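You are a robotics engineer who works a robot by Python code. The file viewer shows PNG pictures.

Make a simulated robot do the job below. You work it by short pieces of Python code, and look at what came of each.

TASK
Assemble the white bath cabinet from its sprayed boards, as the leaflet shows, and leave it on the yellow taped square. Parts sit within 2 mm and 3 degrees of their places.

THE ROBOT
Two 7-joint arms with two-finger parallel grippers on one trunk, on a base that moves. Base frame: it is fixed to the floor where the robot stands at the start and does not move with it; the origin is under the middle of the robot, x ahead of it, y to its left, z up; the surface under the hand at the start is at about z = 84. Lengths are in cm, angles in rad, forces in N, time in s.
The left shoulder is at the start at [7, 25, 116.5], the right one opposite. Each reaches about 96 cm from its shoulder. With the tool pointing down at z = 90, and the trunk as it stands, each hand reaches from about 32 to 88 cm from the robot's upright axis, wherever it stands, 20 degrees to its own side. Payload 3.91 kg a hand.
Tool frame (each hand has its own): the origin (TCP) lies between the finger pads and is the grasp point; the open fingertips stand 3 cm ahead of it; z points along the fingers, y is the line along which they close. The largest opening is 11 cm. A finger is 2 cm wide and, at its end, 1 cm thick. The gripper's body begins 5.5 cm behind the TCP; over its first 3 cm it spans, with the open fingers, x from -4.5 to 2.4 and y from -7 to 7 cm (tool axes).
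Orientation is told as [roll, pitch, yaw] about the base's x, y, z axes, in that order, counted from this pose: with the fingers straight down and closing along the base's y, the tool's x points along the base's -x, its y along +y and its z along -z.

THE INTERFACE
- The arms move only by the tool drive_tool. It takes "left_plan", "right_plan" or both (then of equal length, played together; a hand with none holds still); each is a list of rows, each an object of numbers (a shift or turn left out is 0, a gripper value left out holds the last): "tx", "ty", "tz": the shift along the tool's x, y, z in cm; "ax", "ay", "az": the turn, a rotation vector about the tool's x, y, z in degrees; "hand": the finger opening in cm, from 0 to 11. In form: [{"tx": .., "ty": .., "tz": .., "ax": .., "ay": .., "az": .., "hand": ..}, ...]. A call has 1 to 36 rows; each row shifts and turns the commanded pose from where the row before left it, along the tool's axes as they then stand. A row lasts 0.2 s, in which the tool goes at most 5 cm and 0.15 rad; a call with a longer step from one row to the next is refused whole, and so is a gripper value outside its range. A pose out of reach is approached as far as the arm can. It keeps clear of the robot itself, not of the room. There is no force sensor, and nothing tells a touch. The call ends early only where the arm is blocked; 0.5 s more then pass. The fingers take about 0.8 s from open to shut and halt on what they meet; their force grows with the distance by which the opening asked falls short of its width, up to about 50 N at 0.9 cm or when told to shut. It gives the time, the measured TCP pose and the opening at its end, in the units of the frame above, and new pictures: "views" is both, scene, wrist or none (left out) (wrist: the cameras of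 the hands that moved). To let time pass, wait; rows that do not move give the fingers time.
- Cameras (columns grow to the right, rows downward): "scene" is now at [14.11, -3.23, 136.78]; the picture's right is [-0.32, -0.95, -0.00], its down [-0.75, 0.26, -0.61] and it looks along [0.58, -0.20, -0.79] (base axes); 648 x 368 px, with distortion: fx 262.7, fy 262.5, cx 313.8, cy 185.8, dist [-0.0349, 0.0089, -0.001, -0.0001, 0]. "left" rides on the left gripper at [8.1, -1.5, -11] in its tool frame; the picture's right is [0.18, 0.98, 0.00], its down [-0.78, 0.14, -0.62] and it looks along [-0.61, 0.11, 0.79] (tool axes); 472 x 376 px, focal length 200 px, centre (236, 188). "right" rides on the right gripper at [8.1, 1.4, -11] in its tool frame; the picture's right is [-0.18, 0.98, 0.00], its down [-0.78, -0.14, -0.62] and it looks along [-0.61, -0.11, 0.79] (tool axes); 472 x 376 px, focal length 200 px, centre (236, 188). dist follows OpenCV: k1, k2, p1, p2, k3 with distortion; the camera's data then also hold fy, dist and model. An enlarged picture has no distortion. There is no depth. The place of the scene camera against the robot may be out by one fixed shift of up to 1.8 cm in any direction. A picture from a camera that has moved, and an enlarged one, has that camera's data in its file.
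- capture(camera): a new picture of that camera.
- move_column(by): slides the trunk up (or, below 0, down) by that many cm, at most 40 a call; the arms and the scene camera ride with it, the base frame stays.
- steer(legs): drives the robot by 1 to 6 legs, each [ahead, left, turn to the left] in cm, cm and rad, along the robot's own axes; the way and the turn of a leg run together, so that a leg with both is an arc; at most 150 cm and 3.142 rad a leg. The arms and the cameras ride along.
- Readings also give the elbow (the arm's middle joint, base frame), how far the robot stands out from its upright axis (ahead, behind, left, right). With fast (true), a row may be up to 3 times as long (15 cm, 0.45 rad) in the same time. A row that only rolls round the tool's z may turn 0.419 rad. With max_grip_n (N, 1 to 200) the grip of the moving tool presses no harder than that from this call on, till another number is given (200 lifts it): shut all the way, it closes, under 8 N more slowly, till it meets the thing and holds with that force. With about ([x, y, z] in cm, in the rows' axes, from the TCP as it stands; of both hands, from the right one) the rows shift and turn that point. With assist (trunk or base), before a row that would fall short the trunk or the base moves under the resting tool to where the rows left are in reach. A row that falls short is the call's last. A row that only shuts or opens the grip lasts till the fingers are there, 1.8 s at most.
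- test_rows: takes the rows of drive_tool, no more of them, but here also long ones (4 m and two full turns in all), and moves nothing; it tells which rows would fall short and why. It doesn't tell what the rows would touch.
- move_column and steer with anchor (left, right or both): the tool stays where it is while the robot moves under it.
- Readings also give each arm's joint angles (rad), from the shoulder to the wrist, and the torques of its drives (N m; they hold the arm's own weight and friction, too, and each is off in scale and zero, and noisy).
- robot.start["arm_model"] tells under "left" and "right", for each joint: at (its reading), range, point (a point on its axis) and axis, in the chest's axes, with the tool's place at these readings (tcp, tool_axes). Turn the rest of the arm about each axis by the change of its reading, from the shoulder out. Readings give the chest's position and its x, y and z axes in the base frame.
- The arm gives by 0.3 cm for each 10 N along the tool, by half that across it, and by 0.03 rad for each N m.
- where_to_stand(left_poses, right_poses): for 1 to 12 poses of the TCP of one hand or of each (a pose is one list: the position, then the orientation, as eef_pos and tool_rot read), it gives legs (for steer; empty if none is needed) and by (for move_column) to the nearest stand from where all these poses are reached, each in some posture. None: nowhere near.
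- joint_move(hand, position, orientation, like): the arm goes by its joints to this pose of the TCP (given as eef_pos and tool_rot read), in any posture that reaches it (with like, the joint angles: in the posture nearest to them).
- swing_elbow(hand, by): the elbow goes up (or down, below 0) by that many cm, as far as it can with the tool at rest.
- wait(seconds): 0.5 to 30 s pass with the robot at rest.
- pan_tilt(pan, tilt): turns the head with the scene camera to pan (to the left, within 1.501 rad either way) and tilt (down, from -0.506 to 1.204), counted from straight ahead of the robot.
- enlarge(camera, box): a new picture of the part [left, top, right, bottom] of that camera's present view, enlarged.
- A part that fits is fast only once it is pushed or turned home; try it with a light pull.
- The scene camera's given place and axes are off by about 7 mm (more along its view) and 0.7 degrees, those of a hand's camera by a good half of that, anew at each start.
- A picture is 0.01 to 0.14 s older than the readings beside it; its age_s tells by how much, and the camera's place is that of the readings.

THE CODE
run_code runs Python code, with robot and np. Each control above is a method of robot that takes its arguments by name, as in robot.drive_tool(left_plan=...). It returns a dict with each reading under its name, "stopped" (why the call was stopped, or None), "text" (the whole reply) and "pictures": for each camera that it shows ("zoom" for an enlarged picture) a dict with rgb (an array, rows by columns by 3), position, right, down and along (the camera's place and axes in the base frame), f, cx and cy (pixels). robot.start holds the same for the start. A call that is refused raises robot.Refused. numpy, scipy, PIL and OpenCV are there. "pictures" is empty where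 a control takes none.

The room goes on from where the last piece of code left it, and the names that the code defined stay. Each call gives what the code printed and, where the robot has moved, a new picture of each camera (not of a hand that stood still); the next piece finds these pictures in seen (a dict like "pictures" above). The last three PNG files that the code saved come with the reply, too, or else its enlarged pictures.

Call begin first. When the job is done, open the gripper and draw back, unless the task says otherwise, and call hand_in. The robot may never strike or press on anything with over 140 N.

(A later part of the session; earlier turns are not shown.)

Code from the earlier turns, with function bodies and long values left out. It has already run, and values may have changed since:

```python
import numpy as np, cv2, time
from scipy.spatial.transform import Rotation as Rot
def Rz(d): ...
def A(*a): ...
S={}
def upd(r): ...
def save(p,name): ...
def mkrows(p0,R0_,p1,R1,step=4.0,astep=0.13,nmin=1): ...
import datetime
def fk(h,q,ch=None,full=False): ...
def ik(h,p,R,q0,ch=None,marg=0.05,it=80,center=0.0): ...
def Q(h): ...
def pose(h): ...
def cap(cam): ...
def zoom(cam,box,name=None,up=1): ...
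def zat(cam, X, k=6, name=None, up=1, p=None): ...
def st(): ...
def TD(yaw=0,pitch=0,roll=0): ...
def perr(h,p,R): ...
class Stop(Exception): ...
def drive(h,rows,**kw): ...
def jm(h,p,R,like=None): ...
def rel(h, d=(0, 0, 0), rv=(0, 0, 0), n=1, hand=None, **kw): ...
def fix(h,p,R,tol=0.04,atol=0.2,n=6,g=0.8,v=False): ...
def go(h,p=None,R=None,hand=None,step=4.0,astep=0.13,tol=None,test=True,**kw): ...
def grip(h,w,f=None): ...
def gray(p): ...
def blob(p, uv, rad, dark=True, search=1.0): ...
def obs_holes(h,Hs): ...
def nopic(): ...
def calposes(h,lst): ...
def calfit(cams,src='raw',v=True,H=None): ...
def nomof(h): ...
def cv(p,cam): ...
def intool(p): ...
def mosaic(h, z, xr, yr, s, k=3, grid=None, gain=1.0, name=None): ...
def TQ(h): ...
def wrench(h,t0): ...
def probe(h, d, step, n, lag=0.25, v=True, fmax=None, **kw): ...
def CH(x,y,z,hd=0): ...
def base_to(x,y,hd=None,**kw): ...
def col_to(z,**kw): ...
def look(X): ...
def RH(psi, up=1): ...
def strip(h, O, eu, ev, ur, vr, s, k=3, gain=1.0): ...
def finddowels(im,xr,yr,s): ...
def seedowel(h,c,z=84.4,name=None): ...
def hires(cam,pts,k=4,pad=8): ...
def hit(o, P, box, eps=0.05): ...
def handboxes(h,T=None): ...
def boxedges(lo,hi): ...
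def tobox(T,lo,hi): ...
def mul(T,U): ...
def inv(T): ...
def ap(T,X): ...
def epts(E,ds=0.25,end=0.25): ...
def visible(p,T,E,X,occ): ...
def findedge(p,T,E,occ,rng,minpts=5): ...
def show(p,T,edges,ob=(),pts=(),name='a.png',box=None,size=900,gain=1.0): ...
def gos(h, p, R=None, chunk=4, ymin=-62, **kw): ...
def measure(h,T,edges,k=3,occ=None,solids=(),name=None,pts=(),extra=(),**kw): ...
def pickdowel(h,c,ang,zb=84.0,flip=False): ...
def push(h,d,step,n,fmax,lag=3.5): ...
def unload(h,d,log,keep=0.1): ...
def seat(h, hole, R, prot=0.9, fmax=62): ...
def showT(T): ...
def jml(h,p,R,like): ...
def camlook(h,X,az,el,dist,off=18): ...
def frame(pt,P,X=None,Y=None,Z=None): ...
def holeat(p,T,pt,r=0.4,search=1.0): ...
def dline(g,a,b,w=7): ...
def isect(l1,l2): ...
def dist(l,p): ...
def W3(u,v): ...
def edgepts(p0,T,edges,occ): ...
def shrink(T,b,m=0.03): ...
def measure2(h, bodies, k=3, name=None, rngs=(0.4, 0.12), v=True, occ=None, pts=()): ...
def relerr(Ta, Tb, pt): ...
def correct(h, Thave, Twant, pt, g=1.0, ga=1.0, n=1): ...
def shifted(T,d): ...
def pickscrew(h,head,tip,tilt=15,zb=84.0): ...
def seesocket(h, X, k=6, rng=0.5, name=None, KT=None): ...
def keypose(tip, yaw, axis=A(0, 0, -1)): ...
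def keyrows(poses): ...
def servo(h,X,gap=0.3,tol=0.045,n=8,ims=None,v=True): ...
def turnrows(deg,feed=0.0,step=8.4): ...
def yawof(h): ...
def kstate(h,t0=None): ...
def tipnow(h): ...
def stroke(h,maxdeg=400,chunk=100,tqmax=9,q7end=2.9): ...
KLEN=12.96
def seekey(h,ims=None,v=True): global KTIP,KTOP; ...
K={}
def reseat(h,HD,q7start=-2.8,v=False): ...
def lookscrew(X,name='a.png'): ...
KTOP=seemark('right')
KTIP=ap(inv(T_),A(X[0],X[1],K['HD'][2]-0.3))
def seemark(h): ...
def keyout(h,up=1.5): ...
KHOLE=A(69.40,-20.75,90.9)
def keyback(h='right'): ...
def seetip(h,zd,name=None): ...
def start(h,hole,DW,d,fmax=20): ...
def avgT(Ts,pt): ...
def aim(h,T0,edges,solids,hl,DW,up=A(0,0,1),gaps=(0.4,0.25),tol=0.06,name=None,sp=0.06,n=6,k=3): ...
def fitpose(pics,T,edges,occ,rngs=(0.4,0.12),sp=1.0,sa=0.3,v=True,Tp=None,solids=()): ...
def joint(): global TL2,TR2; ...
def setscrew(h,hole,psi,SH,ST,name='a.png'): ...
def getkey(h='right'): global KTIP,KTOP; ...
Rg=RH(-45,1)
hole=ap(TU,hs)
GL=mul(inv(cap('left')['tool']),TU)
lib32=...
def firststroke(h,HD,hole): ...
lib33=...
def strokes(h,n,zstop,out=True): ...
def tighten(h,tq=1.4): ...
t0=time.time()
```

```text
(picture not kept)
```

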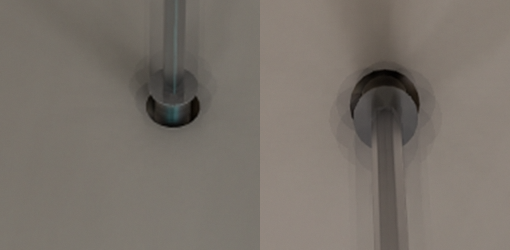

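```python
lib34=r'''
def slideback(h,to=-0.6):
    global KTOP,KTIP
    tip=tipnow(h); d=KTOP[2]-to; drive(h,[dict(hand=0)],max_grip_n=8); rel(h,(0,0,-0.45),n=2); rel(h,(0,0,-d),n=int(d/0.25)+1); rel(h,(0,0,0.4),n=2)
    drive(h,[dict(hand=0),dict(),dict()],max_grip_n=200); KTOP=seemark(h); t=ap(inv(cap(h)['tool']),tip); KTIP=A(t[0],t[1],KTOP[2]+KLEN); print(' slid back',KTOP.round(2),t.round(2))
def keyout(h,up=1.5,v=False):
    def lg(s):
        if v: print('  ',s,'mark %.2f z %.2f tq %.2f F'%(seemark(h)[2],pose(h)[0][2],TQ(h)[6]),wrench(h,t0).round(0))
    t0=TQ(h); lg('start')
    for i in range(14):
        t=TQ(h)[6]
        if t<0.03: break
        drive(h,turnrows(-max(0.8,t*2.6)))
    lg('unwound')
    for i in range(5): rel(h,(0,0,0.2)); lg('up')
    rel(h,(0,0,up-1.0),n=2); lg('out')
'''
open('lib.py','a').write(lib34); exec(lib34)
nopic(); slideback('right'); kstate('right')
done,tq=stroke('right',chunk=155,tqmax=1.3); K['HD'][2]-=0.3*done/360; print(done,tq,K['HD'],tipnow('right'))
keyout('right',v=True)
X,dep,ang,sc,tr=reseat('right',K['HD']); print(dep)
```

```text
slid back [ 0.04  0.08 -0.59] [ 0.49 -0.05 12.39]
tip [ 50.13  34.3  116.32] lean [0.5 0.2] yaw -143.2 q7 -2.40 tq7 0.02
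305.7451958989196 [0.87, 0.92] [ 50.06596761  34.18238234 116.33487362] [ 49.98359593  34.29505457 116.04442227]
   start mark -0.59 z 128.34 tq 0.92 F [0. 0. 0.]
   unwound mark -0.58 z 128.33 tq 0.02 F [-6. -2.  1.]
   up mark -0.59 z 128.34 tq 0.06 F [-7. -1.  4.]
   up mark -0.59 z 128.43 tq 0.05 F [-7. -4.  9.]
   up mark -0.59 z 128.43 tq 0.07 F [-7. -4. 13.]
   up mark -0.58 z 128.38 tq 0.07 F [-8. -5. 15.]
   up mark -0.58 z 128.61 tq 0.07 F [-7. -6. 15.]
   out mark -0.59 z 129.16 tq 0.04 F [-8. -3. 15.]
 key top [ 0.04  0.08 -0.59] mark 0.889 tip [ 0.31 -0.03 12.37] 0.85 0.72
0.24251238979429957
at 1574 s; pictures: scene, right, n.png
```

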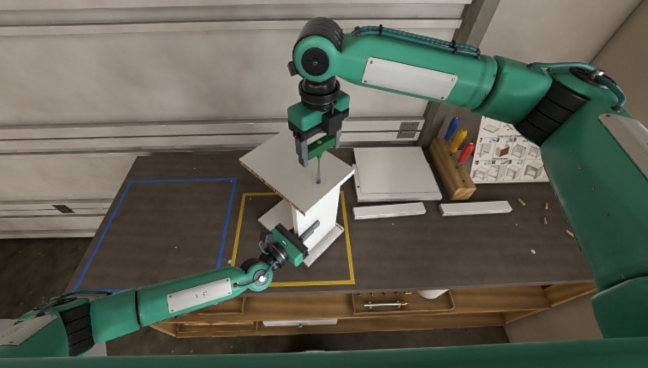

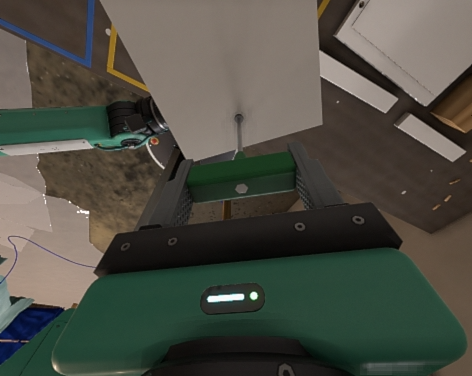

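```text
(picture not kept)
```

```python
lib35=r'''
def keyout(h,up=1.6,v=False):
    z0=pose(h)[0][2]
    for i in range(14):
        t=TQ(h)[6]
        if t<0.03: break
        drive(h,turnrows(-max(0.8,t*2.6)))
    rel(h,(0,0,1.2),n=6); rel(h,(0,0,z0+up-pose(h)[0][2]),n=2)
'''
open('lib.py','a').write(lib35); exec(lib35)
nopic()
try:
    done,tq=stroke('right',maxdeg=280,chunk=140,tqmax=1.3); K['HD']=A(X[0],X[1],K['HD'][2]-0.3*done/360); print(done,tq,K['HD'])
    print(tighten('right')); keyout('right',3)
finally: lookscrew(K['HD'])
```

```text
280 [0.94, 0.93] [ 50.19596761  34.19238234 116.10154029]
 key top [ 0.04  0.07 -0.59] mark 0.894 tip [ 0.3  -0.02 12.37] 0.86 0.62
seat 0.23 turned 230 [0.99, 0.99, 0.99, 0.97, 1.01, 0.91, 0.99, 0.92, 1.0, 0.99, 0.97, 0.77, 1.02, 1.0, 1.02, 1.02, 1.02, 1.05, 0.85, 1.03, 0.99, 1.19, 1.84] [ 50.12  34.21 115.91]
True
at 1622 s; pictures: scene, right, left, n.png, a.png
```

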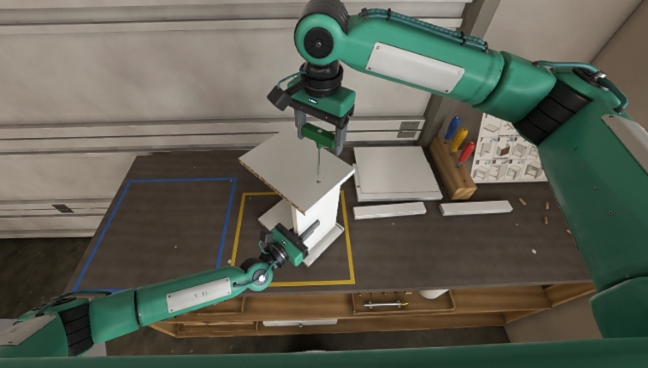

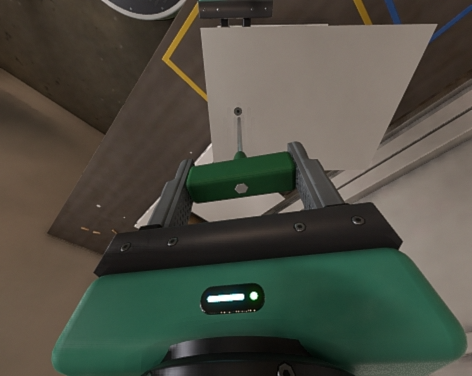

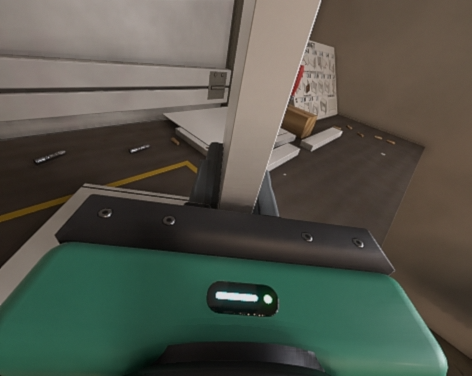

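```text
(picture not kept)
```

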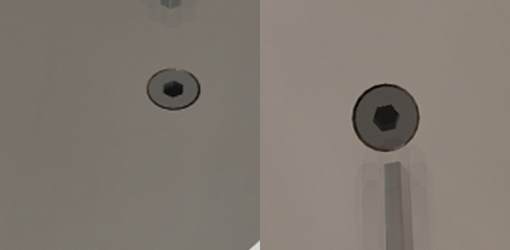

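```python
nopic(); rel('right',(0,0,3)); gos('right',A(54,-4,137),TD(-20))
p0,R0_=pose('left'); go('left',p0+A(0,0,4),Rg,step=1); print(S['left_opening'],perr('left',p0+A(0,0,4),Rg))
def rollz(R,d): return R@Rot.from_euler('z',d,degrees=True).as_matrix()
go('left',p0+A(0,0,5),rollz(Rg,45),astep=0.1); go('left',p0+A(0,0,5),rollz(Rg,90),astep=0.1); print(S['left_opening']); showT(mul(pose('left'),GL))
base_to(-24,30,0); st(); look(A(35,35,95))
```

```text
1.59 (array([ 0.03042711, -0.11650833, -0.14      ]), array([0.30044014, 1.44716313, 0.08017439]))
1.59
o [ 44.52  39.82 100.82] X [-0.709 -0.705  0.007] Y [ 0.705 -0.709  0.012] Z [-0.003  0.013  1.   ]
left [ 27.6   31.04 104.85] rpy [-90.6   0.1  44.7] open 1.59 q [ 0.55  0.64 -1.43  1.8  -1.44 -0.52 -2.55] elb [  1.  77. 116.]
right [ 33.71 -10.15 136.89] rpy [  0.1  -0.3 -20.6] open 7.54 q [ 1.59  1.07 -1.29  1.7   1.61 -1.86  0.98] elb [  3. -29. 145.]
base [-23.9  30.8  -0.4] chestz 144.46 t 1636.2
at 1637 s; pictures: scene, right, left, n.png
```

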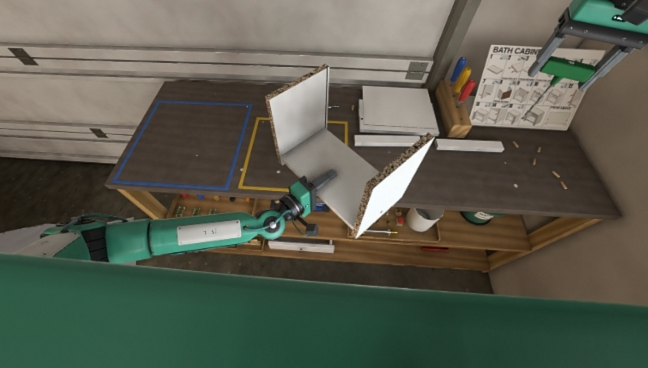

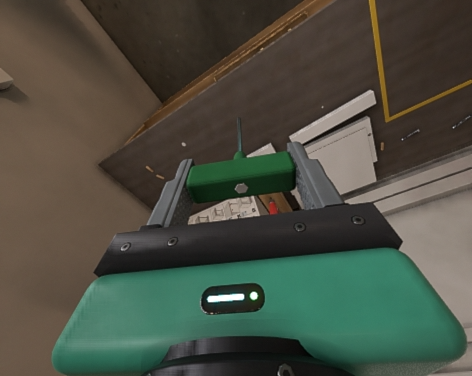

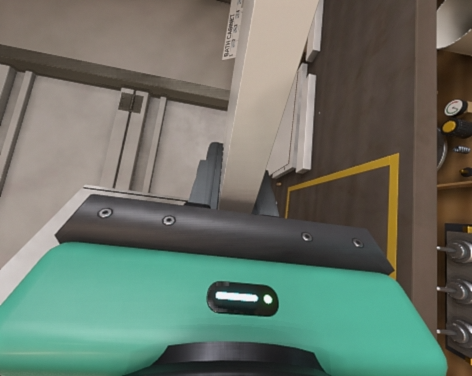

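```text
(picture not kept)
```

```python
nopic(); TCw=frame((0,0,0),(32,41.5,84),Y=A(1,0,0),Z=A(0,0,1)); Tl=mul(TCw,inv(GL)); print(Tl[0])
for b in [(-3,5,130,42),(-8,10,130,35),(-14,14,130,28),(-10,10,138,35)]:
    for dz,dx in ((8,0),(0,0),(0,-9)):
        q,e=ik('left',Tl[0]+A(dx,0,dz),Tl[1],Q('left'),CH(*b),center=0.1); print(b,dz,dx,q.round(2),round(e,2),fk('left',q,CH(*b),True)[2][3].round())
```

```text
[36.35539123 41.52478616 88.01917301]
(-3, 5, 130, 42) 8 0 [ 0.84  0.65 -1.67  1.88 -1.11 -0.69 -2.69] 0.0 [-12.  61. 108.]
(-3, 5, 130, 42) 0 0 [ 0.57  0.58 -1.45  1.67 -1.46 -0.55 -2.51] 0.0 [-14.  56. 101.]
(-3, 5, 130, 42) 0 -9 [ 0.43  0.75 -1.41  1.84 -1.58 -0.58 -2.47] 0.0 [-22.  56. 102.]
(-8, 10, 130, 35) 8 0 [ 0.88  0.59 -1.72  1.87 -0.99 -0.86 -2.76] 0.0 [ -7.  66. 108.]
(-8, 10, 130, 35) 0 0 [ 0.61  0.54 -1.51  1.67 -1.28 -0.71 -2.65] 0.0 [-11.  61. 101.]
(-8, 10, 130, 35) 0 -9 [ 0.45  0.7  -1.46  1.85 -1.4  -0.73 -2.66] 0.0 [-19.  62. 101.]
(-14, 14, 130, 28) 8 0 [ 0.93  0.54 -1.76  1.82 -0.9  -0.99 -2.77] 0.0 [ -4.  69. 109.]
(-14, 14, 130, 28) 0 0 [ 0.65  0.49 -1.53  1.61 -1.18 -0.81 -2.7 ] 0.0 [ -9.  65. 101.]
(-14, 14, 130, 28) 0 -9 [ 0.49  0.63 -1.49  1.81 -1.27 -0.86 -2.75] 0.0 [-16.  66. 101.]
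(-10, 10, 138, 35) 8 0 [ 0.63  0.5  -1.51  1.62 -1.27 -0.7  -2.64] 0.0 [-11.  61. 109.]
(-10, 10, 138, 35) 0 0 [ 0.49  0.4  -1.4   1.37 -1.62 -0.64 -2.37] 0.0 [-12.  56. 105.]
(-10, 10, 138, 35) 0 -9 [ 0.37  0.57 -1.4   1.56 -1.67 -0.7  -2.41] 0.0 [-20.  58. 106.]
at 1637 s; pictures: n.png
```

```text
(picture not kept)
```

```python
nopic(); base_to(-24,30.5,35); base_to(-10,10,35); col_to(134); st()
go('left',Tl[0]+A(0,0,4),Tl[1],step=2,astep=0.08); go('left',Tl[0]+A(0,0,1.2),Tl[1],step=1.5,tol=0.12)
log=push('left',(0,0,-1),0.2,14,18,lag=0.65); st(); look(A(38,40,92))
```

```text
left [31.05 41.   94.4 ] rpy [-90.5   1.   80. ] open 1.59 q [ 0.55  0.64 -1.43  1.79 -1.46 -0.52 -2.52] elb [-18.  64. 106.]
right [ 60.    11.11 126.67] rpy [ 0.1 -0.3 15. ] open 7.54 q [ 1.6   1.08 -1.3   1.7   1.61 -1.86  0.98] elb [ 46. -22. 135.]
base [-10.6  10.3  35. ] chestz 134.14 t 1644.1
push 0.11/-0 0.30/-1 0.50/-0 0.67/1 0.90/-0 1.14/0 1.33/-1 1.38/3 1.39/11 1.38/19
left [36.44 41.47 87.8 ] rpy [-90.2  -0.1  90. ] open 1.59 q [ 0.51  0.44 -1.4   1.5  -1.48 -0.64 -2.52] elb [-13.  58. 102.]
right [ 59.88  11.02 126.56] rpy [ 0.1 -0.5 15.1] open 7.54 q [ 1.59  1.08 -1.3   1.7   1.61 -1.85  0.98] elb [ 46. -22. 135.]
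base [-10.6  10.3  35. ] chestz 133.98 t 1651.9
at 1653 s; pictures: scene, right, left, n.png
```

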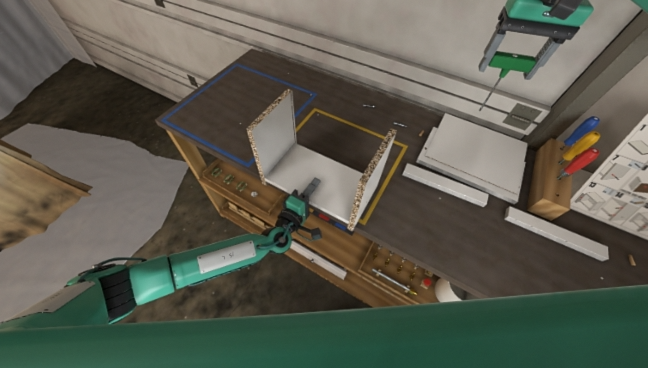

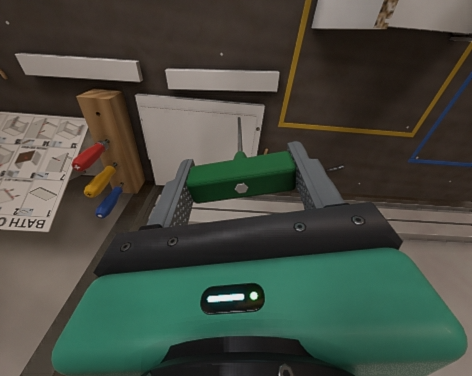

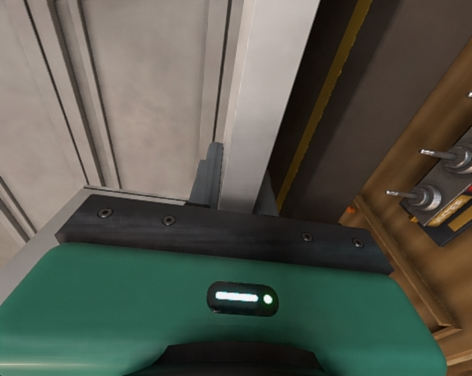

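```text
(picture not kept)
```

```python
nopic(); rel('left',(0,0,0.2)); grip('left',2.6); rel('left',(-10,0,0),n=5); TC=TCw
go('left',A(22,42,100),rollz(pose('left')[1],-45)); go('left',A(24,50,122),RH(5,1)); st()
col_to(138); base_to(-10,10,0); base_to(-1,10,-10); st()
gos('right',A(60,-22,122),TD(0)); ims=[]; seekey('right',ims)
gos('right',*keypose(KHOLE+A(-5,0,12),0)); go('right',*keypose(KHOLE+A(0,0,6),0)); go('right',*keypose(KHOLE+A(0,0,1.5),0),tol=0.08)
z=zat('right',KHOLE,5); show(z,None,None,pts=[KHOLE,ap(z['tool'],KTIP)],name='a.png',box=[170,130,300,260],size=260,gain=1.3)
keyback(); look(A(55,5,84))
```

```text
left [ 24.05  50.   122.26] rpy [  26.8   90.  -148.3] open 2.59 q [ 0.67  0.96 -1.02  2.46 -0.28 -0.8  -1.86] elb [-24.  70. 115.]
right [ 59.92  11.17 126.59] rpy [ 0.1 -0.4 15.1] open 7.54 q [ 1.6   1.07 -1.3   1.7   1.61 -1.86  0.98] elb [ 46. -22. 135.]
base [-10.6  10.3  35. ] chestz 133.87 t 1662.7
left [ 51.33  13.16 126.34] rpy [-37.1  89.9 102.9] open 2.59 q [ 0.69  0.96 -1.03  2.46 -0.28 -0.81 -1.86] elb [ 32.  62. 120.]
right [ 49.48 -39.51 130.62] rpy [  0.1  -0.2 -29.8] open 7.54 q [ 1.59  1.07 -1.29  1.7   1.61 -1.86  0.98] elb [ 16. -53. 139.]
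base [-0.9  9.7 -9.9] chestz 137.96 t 1668.7
 key top [ 0.04  0.08 -0.59] mark 0.891 tip [ 0.32 -0.02 12.37] 0.86 0.77
[-0.9  0.2  1.6]
push 0.10/2 0.31/1 0.58/1 0.76/3 0.77/7 0.77/9
tip [ 69.39 -20.83  84.59]
at 1688 s; pictures: scene, right, left, n.png, a.png
```

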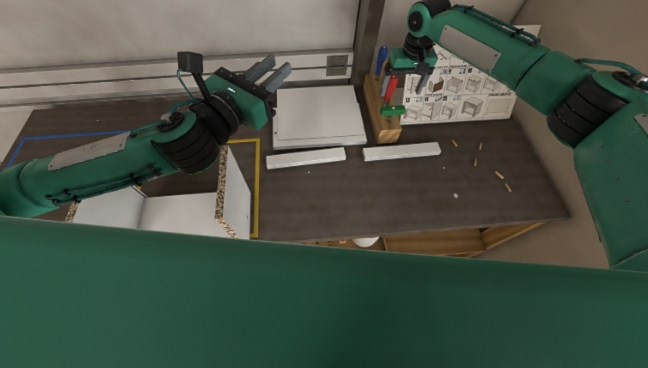

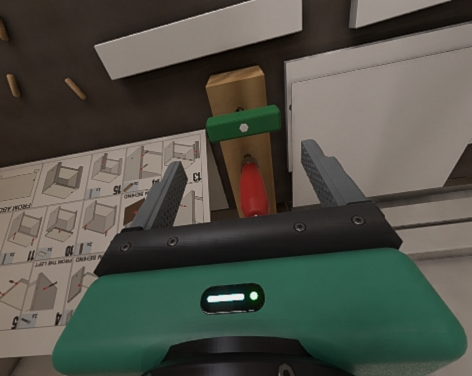

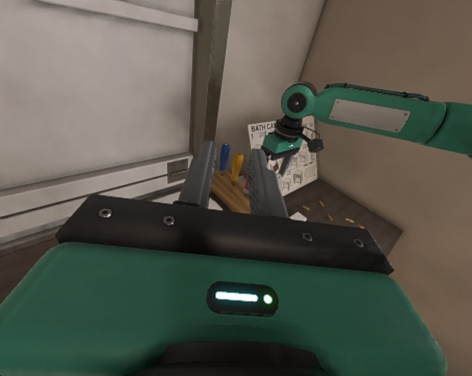

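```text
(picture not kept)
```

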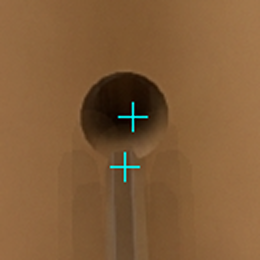

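```python
nopic(); rel('left',(0,3,10),n=3); upd(robot.swing_elbow(hand='left',by=20)); 
go('left',A(42,45,142),RH(-5,1))
gos('right',A(62,-22,112),TD(0)); gos('right',A(72,1,112),TD(0),hand=11); st()
im=mosaic('right',85.9,(56,96),(-20,24),20,grid=2,name='a.png',k=2.5)
```

```text
left hand would fall short: row 1, 2, 3, 4, 5, 6, 7, 8, 9 (row 1: joint 4 at its end (1 is at the shoulder); short by 3.5 cm and 0.07 rad; the last pose is in reach with the trunk moved by -20.0 cm; with assist the robot looks for a place from which the rows are in reach)
Traceback (most recent call last):
  File "code124", line 2, in <module>
    go('left',A(42,45,142),RH(-5,1))
    ~~^^^^^^^^^^^^^^^^^^^^^^^^^^^^^^
Stop: reach
at 1691 s; pictures: scene, left, n.png
```

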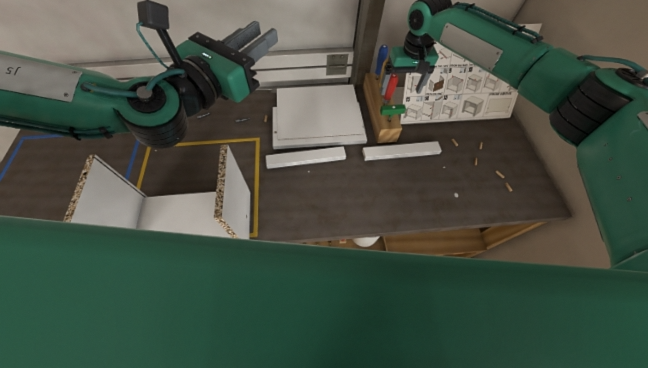

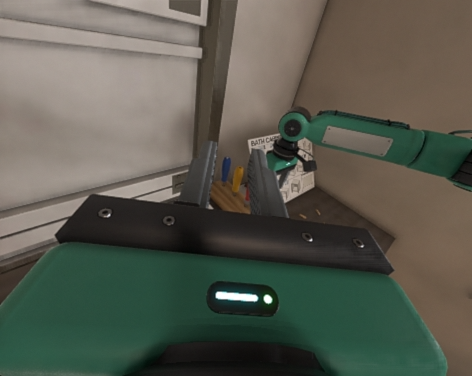

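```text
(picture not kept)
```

```python
nopic(); QLD=[1.7,0.75,-1.4,1.7,1.5,-1.8,1.0]
open('lib.py','a').write('\nQLD=[1.7,0.75,-1.4,1.7,1.5,-1.8,1.0]\n')
go('left',A(60,32,138),RH(-25,1)); jml('left',A(58,48,132),TD(0),QLD)
gos('right',A(62,-22,112),TD(0)); gos('right',A(72,1,112),TD(0),hand=11); st()
im=mosaic('right',85.9,(56,96),(-20,24),20,grid=2,name='a.png',k=2.5)
```

```text
left [ 58.06  47.96 132.08] rpy [-0.1 -0.1 -0.1] open 2.59 q [ 1.7   1.3  -1.37  1.8   1.68 -1.87  0.68] elb [ 29.  69. 140.]
right [ 71.88   1.18 111.8 ] rpy [-0.1  0.3  0. ] open 11.0 q [ 1.42 -0.02 -1.46  0.83  1.38 -1.55  0.66] elb [ 41. -20. 132.]
base [-0.9  9.7 -9.9] chestz 138.19 t 1700.5
at 1700 s; pictures: scene, right, left, n.png, a.png
```

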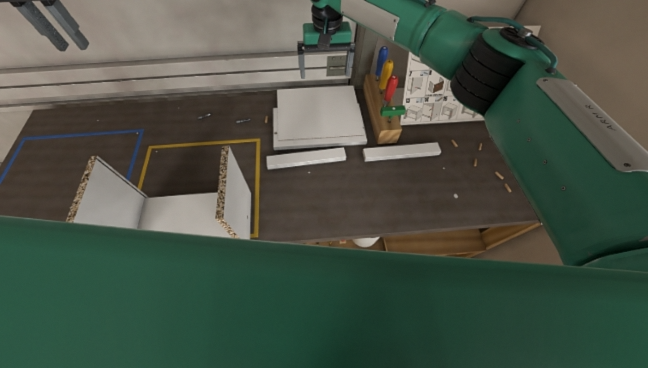

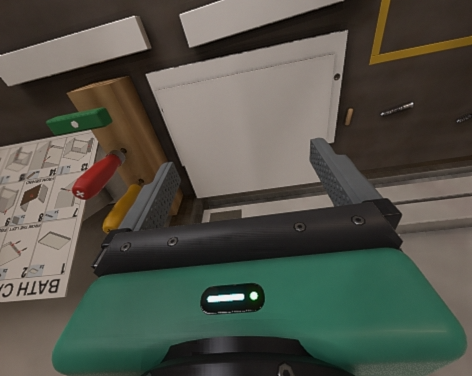

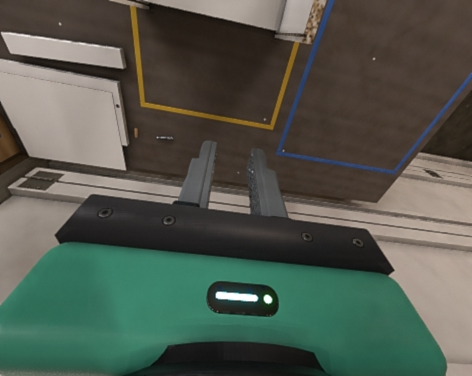

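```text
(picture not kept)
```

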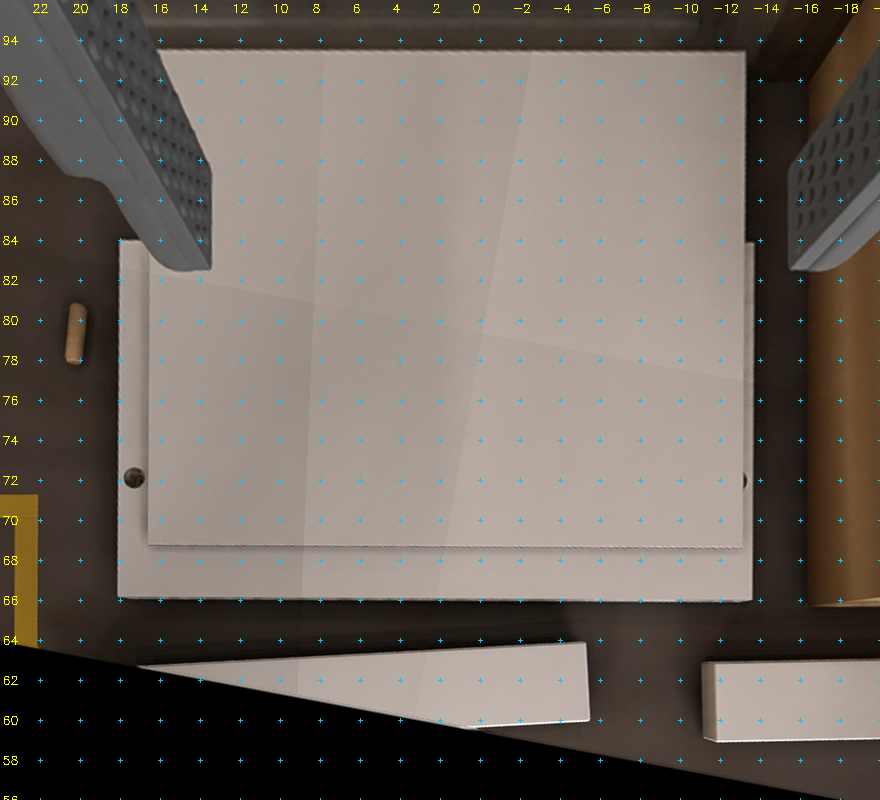

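```python
nopic()
lib36=r'''
STR=((-2,-2,0),(2,0,26.0)); ESTR=boxedges(*STR)   # strip: X across, Y=0 is the face with the holes, Z along
def stripT(c,ang,th=2.0):   # lying holes down, its Z along the bench angle ang
    return frame((0,0,13),(c[0],c[1],84),Y=A(0,0,-1),Z=Rz(ang)@A(1,0,0))
'''
open('lib.py','a').write(lib36); exec(lib36)
gos('right',A(58,4,106),TD(20))
(S1,),p=measure2('right',[(stripT((61.1,7.3),93.5),ESTR,[STR],0.3,0.5)],name='a.png',rngs=(0.5,0.15)); showT(S1); print(ap(S1,(0,0,13)))
im=strip('right',ap(S1,(0,-2,13)),S1[1][:,2],A(0,0,-1),(-3,3),(-1,3),60); 
im=strip('right',ap(S1,(-2 if S1[1][0,0]>0 else 2,-2,13)),-S1[1][:,2],A(0,0,-1),(-14,14),(-1,3),30); save(im,'b.png')
```

```text
fit shift [ 0.06  0.18 -0.27] turn [ 0.35  0.04 -0.16] -Y-Z:15/0.006 -Y+Z:9/0.002 +X-Y:64/0.001
o [61.93 -5.48 83.68] X [ 0.998  0.058 -0.   ] Y [-0.001  0.006 -1.   ] Z [-0.058  0.998  0.006]
[61.17335036  7.49637187 83.75412934]
at 1702 s; pictures: scene, right, n.png, a.png, b.png
```

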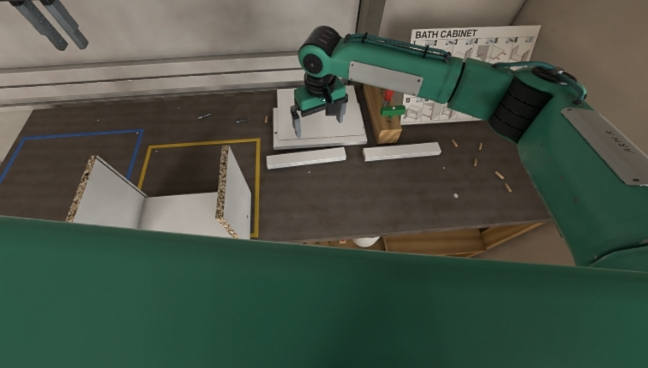

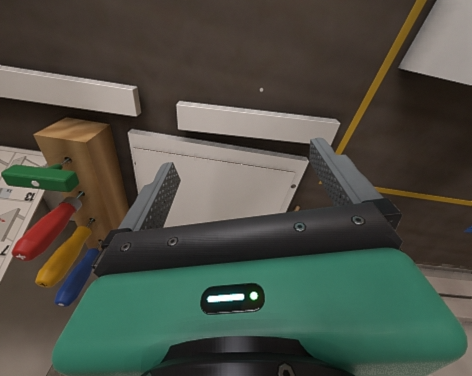

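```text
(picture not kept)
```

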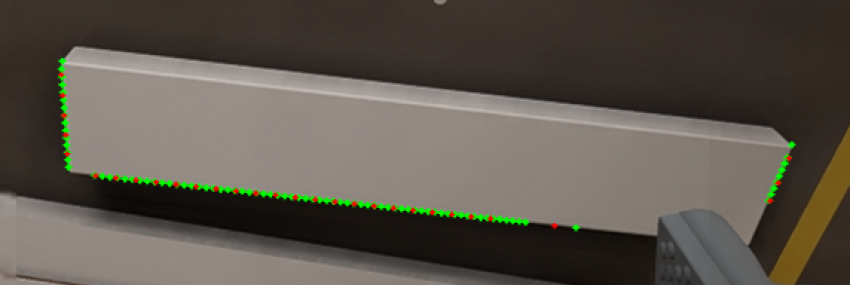

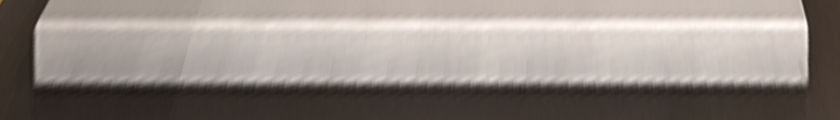

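```python
nopic(); R=TD(93.3); T=A(61.15,7.45,87.4)
gos('right',T+A(0,0,6),R,hand=5.6); go('right',T+A(0,0,1.5),R,step=2,tol=0.1); go('right',T,R,step=1,tol=0.1); print(grip('right',0))
S1=frame((0,0,13),(61.15,7.45,84),Y=A(0,0,-1),Z=Rz(93.3)@A(1,0,0)); G1=mul(inv(cap('right')['tool']),S1); showT(G1)
go('right',T+A(0,0,5),R,step=1.5); gos('right',A(54,0,112),TD(90)); gos('right',A(56,8,126),TD(85,-75)); st()
Sx=mul(pose('right'),G1); P,Rl=camlook('left',ap(Sx,(0,0,13)),-85,5,36,off=15); print(P); print(robot.test_rows(left_plan=mkrows(*pose('left'),P,Rl))['text'])
```

```text
3.95
o [13.11 -0.07  3.42] X [-0.006 -1.    -0.003] Y [-0.006 -0.003  1.   ] Z [-1.     0.006 -0.006]
left [ 58.12  48.06 132.04] rpy [-0.1 -0.1 -0. ] open 2.59 q [ 1.71  1.3  -1.39  1.79  1.68 -1.86  0.68] elb [ 29.  68. 141.]
right [ 56.24   8.03 126.08] rpy [  1.6 -74.6  83.1] open 0.03 q [ 1.02  0.44 -1.01  1.73  1.9  -0.84 -0.77] elb [ 31. -37. 120.]
base [-0.9  9.7 -9.9] chestz 138.15 t 1718.6
[ 55.68096856  33.86457345 131.71377851]
every row is in reach
at 1719 s; pictures: scene, right, n.png
```

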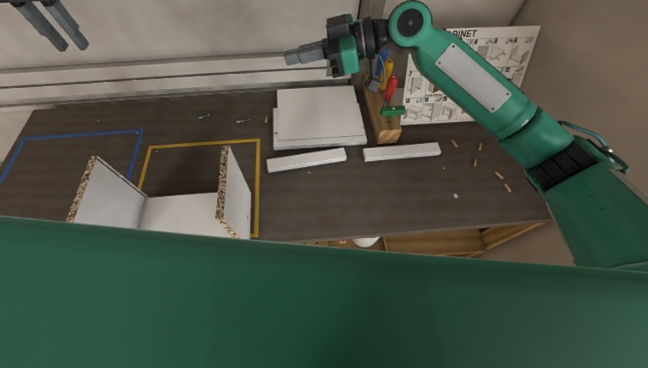

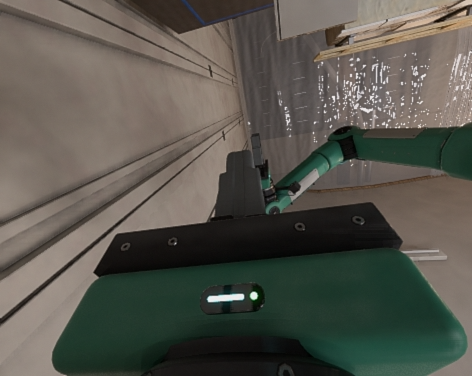

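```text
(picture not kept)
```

```python
nopic(); gos('right',A(56,2,114),TD(60,-20),hand=11); gos('right',A(62,6,106),TD(3))
im=mosaic('right',85.8,(54,70),(-10,24),26,grid=2,name='a.png',k=2.5)
P,R=camlook('right',A(61,-5.5,85),93,22,24); gos('right',P+A(0,0,8),R); st(); z=zat('right',A(61.5,-5.5,85),4,'b.png')
```

```text
left [ 57.94  48.02 131.94] rpy [-0.1 -0.1 -0. ] open 2.59 q [ 1.71  1.31 -1.39  1.79  1.68 -1.86  0.68] elb [ 29.  69. 140.]
right [ 62.75 -13.63 101.31] rpy [ -0.5 -50.4  93.5] open 11.01 q [ 0.99  0.53 -1.16  1.13  1.96 -1.25 -1.48] elb [ 28. -39. 119.]
base [-0.9  9.7 -9.9] chestz 138.09 t 1730.9
at 1731 s; pictures: scene, right, n.png, a.png, b.png
```

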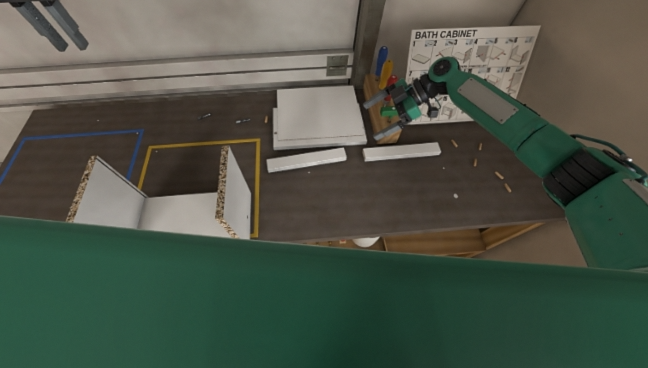

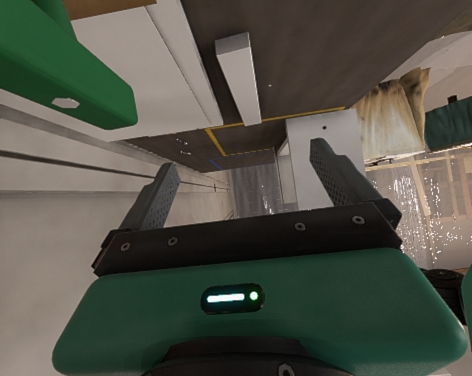

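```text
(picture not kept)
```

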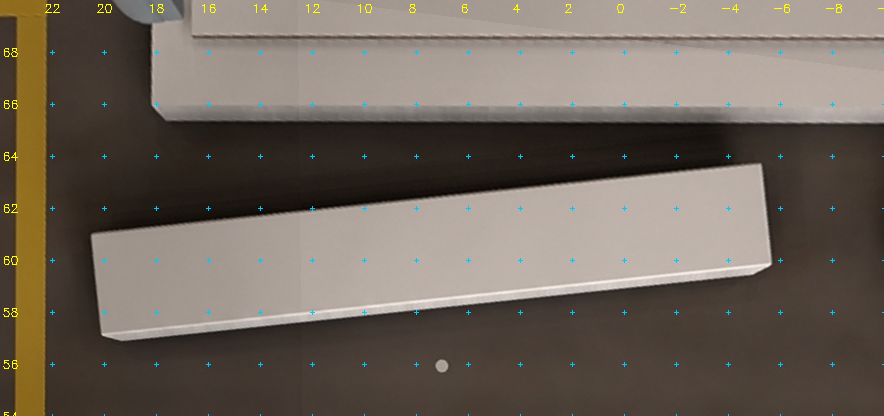

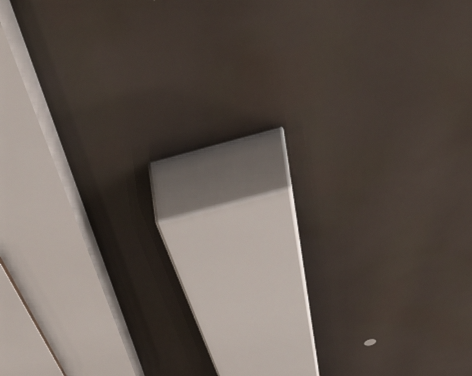

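```python
nopic()
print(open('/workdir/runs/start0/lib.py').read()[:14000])
```

```text
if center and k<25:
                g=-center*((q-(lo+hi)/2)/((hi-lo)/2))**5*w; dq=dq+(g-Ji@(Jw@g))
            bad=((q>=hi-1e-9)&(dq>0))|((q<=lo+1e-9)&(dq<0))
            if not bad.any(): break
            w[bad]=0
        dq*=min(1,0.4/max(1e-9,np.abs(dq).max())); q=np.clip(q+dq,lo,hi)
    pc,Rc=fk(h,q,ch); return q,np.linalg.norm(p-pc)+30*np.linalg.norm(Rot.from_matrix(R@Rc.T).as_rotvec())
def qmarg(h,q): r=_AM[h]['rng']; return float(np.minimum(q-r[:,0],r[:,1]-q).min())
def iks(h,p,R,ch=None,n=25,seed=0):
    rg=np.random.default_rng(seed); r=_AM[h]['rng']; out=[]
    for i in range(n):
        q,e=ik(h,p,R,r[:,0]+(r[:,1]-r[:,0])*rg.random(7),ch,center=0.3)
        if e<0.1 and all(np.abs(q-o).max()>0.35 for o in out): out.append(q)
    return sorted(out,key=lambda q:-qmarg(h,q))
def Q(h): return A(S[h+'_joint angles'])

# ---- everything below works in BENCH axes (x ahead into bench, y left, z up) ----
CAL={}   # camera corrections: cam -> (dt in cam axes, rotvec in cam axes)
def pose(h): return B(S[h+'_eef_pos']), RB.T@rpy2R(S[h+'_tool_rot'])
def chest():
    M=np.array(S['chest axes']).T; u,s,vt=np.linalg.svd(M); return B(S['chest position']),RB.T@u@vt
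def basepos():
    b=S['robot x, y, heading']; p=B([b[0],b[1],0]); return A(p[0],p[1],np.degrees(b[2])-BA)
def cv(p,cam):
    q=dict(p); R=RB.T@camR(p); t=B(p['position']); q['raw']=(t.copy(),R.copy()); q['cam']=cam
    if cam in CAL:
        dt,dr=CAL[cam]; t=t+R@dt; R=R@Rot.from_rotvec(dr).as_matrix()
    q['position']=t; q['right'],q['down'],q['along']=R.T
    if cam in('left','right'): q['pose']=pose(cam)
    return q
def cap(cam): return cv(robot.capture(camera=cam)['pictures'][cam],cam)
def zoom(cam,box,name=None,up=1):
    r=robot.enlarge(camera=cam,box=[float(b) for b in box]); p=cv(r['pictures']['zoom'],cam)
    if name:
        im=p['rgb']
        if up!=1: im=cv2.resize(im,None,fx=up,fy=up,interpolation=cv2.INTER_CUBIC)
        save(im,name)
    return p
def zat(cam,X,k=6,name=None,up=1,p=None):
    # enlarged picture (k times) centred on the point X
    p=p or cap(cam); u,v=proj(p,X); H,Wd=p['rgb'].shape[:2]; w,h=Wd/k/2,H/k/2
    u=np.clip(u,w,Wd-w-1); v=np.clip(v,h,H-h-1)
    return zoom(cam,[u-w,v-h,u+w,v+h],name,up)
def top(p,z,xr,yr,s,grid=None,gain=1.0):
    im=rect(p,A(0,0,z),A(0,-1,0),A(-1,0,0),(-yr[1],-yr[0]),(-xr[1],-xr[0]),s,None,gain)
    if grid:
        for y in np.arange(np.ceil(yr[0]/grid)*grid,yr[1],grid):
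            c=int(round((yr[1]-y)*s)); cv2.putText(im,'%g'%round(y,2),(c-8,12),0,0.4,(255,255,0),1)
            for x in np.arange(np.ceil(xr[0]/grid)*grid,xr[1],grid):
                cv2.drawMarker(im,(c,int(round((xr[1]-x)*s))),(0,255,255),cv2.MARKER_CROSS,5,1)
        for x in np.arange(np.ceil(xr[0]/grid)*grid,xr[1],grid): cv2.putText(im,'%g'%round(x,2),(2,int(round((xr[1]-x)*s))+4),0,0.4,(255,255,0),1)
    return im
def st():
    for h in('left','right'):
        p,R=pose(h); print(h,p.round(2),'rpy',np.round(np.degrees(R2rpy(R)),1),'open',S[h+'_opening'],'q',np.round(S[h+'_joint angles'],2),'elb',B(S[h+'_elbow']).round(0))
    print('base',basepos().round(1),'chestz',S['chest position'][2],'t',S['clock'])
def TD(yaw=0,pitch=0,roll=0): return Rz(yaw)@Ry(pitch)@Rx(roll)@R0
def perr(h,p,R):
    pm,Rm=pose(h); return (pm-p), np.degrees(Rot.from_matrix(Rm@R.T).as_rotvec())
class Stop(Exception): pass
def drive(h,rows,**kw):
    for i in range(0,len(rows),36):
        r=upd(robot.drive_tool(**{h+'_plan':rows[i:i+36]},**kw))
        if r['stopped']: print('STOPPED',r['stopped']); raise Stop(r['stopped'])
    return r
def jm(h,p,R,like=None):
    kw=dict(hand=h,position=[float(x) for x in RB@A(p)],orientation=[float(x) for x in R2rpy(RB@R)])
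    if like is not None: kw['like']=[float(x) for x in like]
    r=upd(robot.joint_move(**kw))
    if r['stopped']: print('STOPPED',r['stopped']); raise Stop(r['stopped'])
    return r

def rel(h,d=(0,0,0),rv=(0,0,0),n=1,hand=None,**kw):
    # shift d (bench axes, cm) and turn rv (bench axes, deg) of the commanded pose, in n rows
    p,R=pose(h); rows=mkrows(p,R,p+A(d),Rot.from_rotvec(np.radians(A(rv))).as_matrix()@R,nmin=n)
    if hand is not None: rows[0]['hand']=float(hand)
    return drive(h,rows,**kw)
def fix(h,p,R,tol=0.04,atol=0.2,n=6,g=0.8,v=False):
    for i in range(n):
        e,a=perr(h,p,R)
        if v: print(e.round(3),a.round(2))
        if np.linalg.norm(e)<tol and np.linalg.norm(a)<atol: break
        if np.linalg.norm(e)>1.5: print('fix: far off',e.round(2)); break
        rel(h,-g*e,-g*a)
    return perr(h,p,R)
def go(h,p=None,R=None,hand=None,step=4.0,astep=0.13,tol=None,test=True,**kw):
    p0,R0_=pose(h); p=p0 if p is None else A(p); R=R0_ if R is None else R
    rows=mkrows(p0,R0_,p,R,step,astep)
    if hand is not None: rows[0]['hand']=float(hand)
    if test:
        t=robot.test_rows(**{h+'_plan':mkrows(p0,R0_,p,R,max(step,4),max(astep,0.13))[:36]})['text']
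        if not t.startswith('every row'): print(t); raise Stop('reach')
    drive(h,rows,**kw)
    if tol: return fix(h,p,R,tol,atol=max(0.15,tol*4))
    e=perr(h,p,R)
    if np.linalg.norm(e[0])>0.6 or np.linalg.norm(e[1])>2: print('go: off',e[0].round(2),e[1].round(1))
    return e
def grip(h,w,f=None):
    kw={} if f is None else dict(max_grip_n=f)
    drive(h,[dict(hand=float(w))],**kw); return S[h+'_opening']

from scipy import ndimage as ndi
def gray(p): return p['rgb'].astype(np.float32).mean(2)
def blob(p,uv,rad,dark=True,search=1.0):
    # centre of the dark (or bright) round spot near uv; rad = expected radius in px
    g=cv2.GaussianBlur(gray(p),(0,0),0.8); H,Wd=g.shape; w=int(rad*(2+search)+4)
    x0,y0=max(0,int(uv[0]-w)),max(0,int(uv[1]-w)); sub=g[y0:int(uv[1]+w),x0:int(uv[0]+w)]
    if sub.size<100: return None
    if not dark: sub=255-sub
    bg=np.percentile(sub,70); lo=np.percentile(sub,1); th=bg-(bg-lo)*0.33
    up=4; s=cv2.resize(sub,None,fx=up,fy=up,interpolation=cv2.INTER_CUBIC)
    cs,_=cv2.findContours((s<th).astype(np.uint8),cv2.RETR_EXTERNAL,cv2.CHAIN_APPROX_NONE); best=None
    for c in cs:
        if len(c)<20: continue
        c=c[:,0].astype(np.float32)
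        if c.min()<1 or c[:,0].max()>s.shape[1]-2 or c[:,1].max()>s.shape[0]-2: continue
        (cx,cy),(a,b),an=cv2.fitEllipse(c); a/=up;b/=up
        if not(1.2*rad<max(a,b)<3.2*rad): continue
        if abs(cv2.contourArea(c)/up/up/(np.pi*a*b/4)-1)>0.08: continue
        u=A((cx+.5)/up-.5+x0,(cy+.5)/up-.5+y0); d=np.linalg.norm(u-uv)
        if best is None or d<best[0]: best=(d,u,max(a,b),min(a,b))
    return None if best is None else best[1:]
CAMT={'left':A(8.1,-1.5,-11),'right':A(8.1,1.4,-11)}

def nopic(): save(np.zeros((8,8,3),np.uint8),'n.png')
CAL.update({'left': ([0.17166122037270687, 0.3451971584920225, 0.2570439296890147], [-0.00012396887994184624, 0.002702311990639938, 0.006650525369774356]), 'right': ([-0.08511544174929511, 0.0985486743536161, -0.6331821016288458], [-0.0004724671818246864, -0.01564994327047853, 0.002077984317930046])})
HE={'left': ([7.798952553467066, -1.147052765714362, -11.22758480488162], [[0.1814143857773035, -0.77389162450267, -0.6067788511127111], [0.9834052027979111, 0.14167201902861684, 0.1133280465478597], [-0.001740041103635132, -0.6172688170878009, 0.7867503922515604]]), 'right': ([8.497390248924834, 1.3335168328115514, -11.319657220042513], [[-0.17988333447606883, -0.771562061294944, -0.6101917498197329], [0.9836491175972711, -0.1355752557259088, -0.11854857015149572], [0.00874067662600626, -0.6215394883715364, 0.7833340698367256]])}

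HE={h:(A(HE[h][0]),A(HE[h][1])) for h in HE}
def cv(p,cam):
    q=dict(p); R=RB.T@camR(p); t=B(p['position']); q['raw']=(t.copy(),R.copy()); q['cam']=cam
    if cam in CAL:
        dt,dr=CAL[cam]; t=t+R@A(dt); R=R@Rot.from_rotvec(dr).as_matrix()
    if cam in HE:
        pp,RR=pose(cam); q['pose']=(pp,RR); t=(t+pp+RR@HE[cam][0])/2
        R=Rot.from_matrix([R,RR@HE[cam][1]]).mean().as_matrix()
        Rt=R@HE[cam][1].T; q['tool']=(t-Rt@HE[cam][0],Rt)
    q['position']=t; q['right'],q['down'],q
at 1731 s; pictures: n.png
```

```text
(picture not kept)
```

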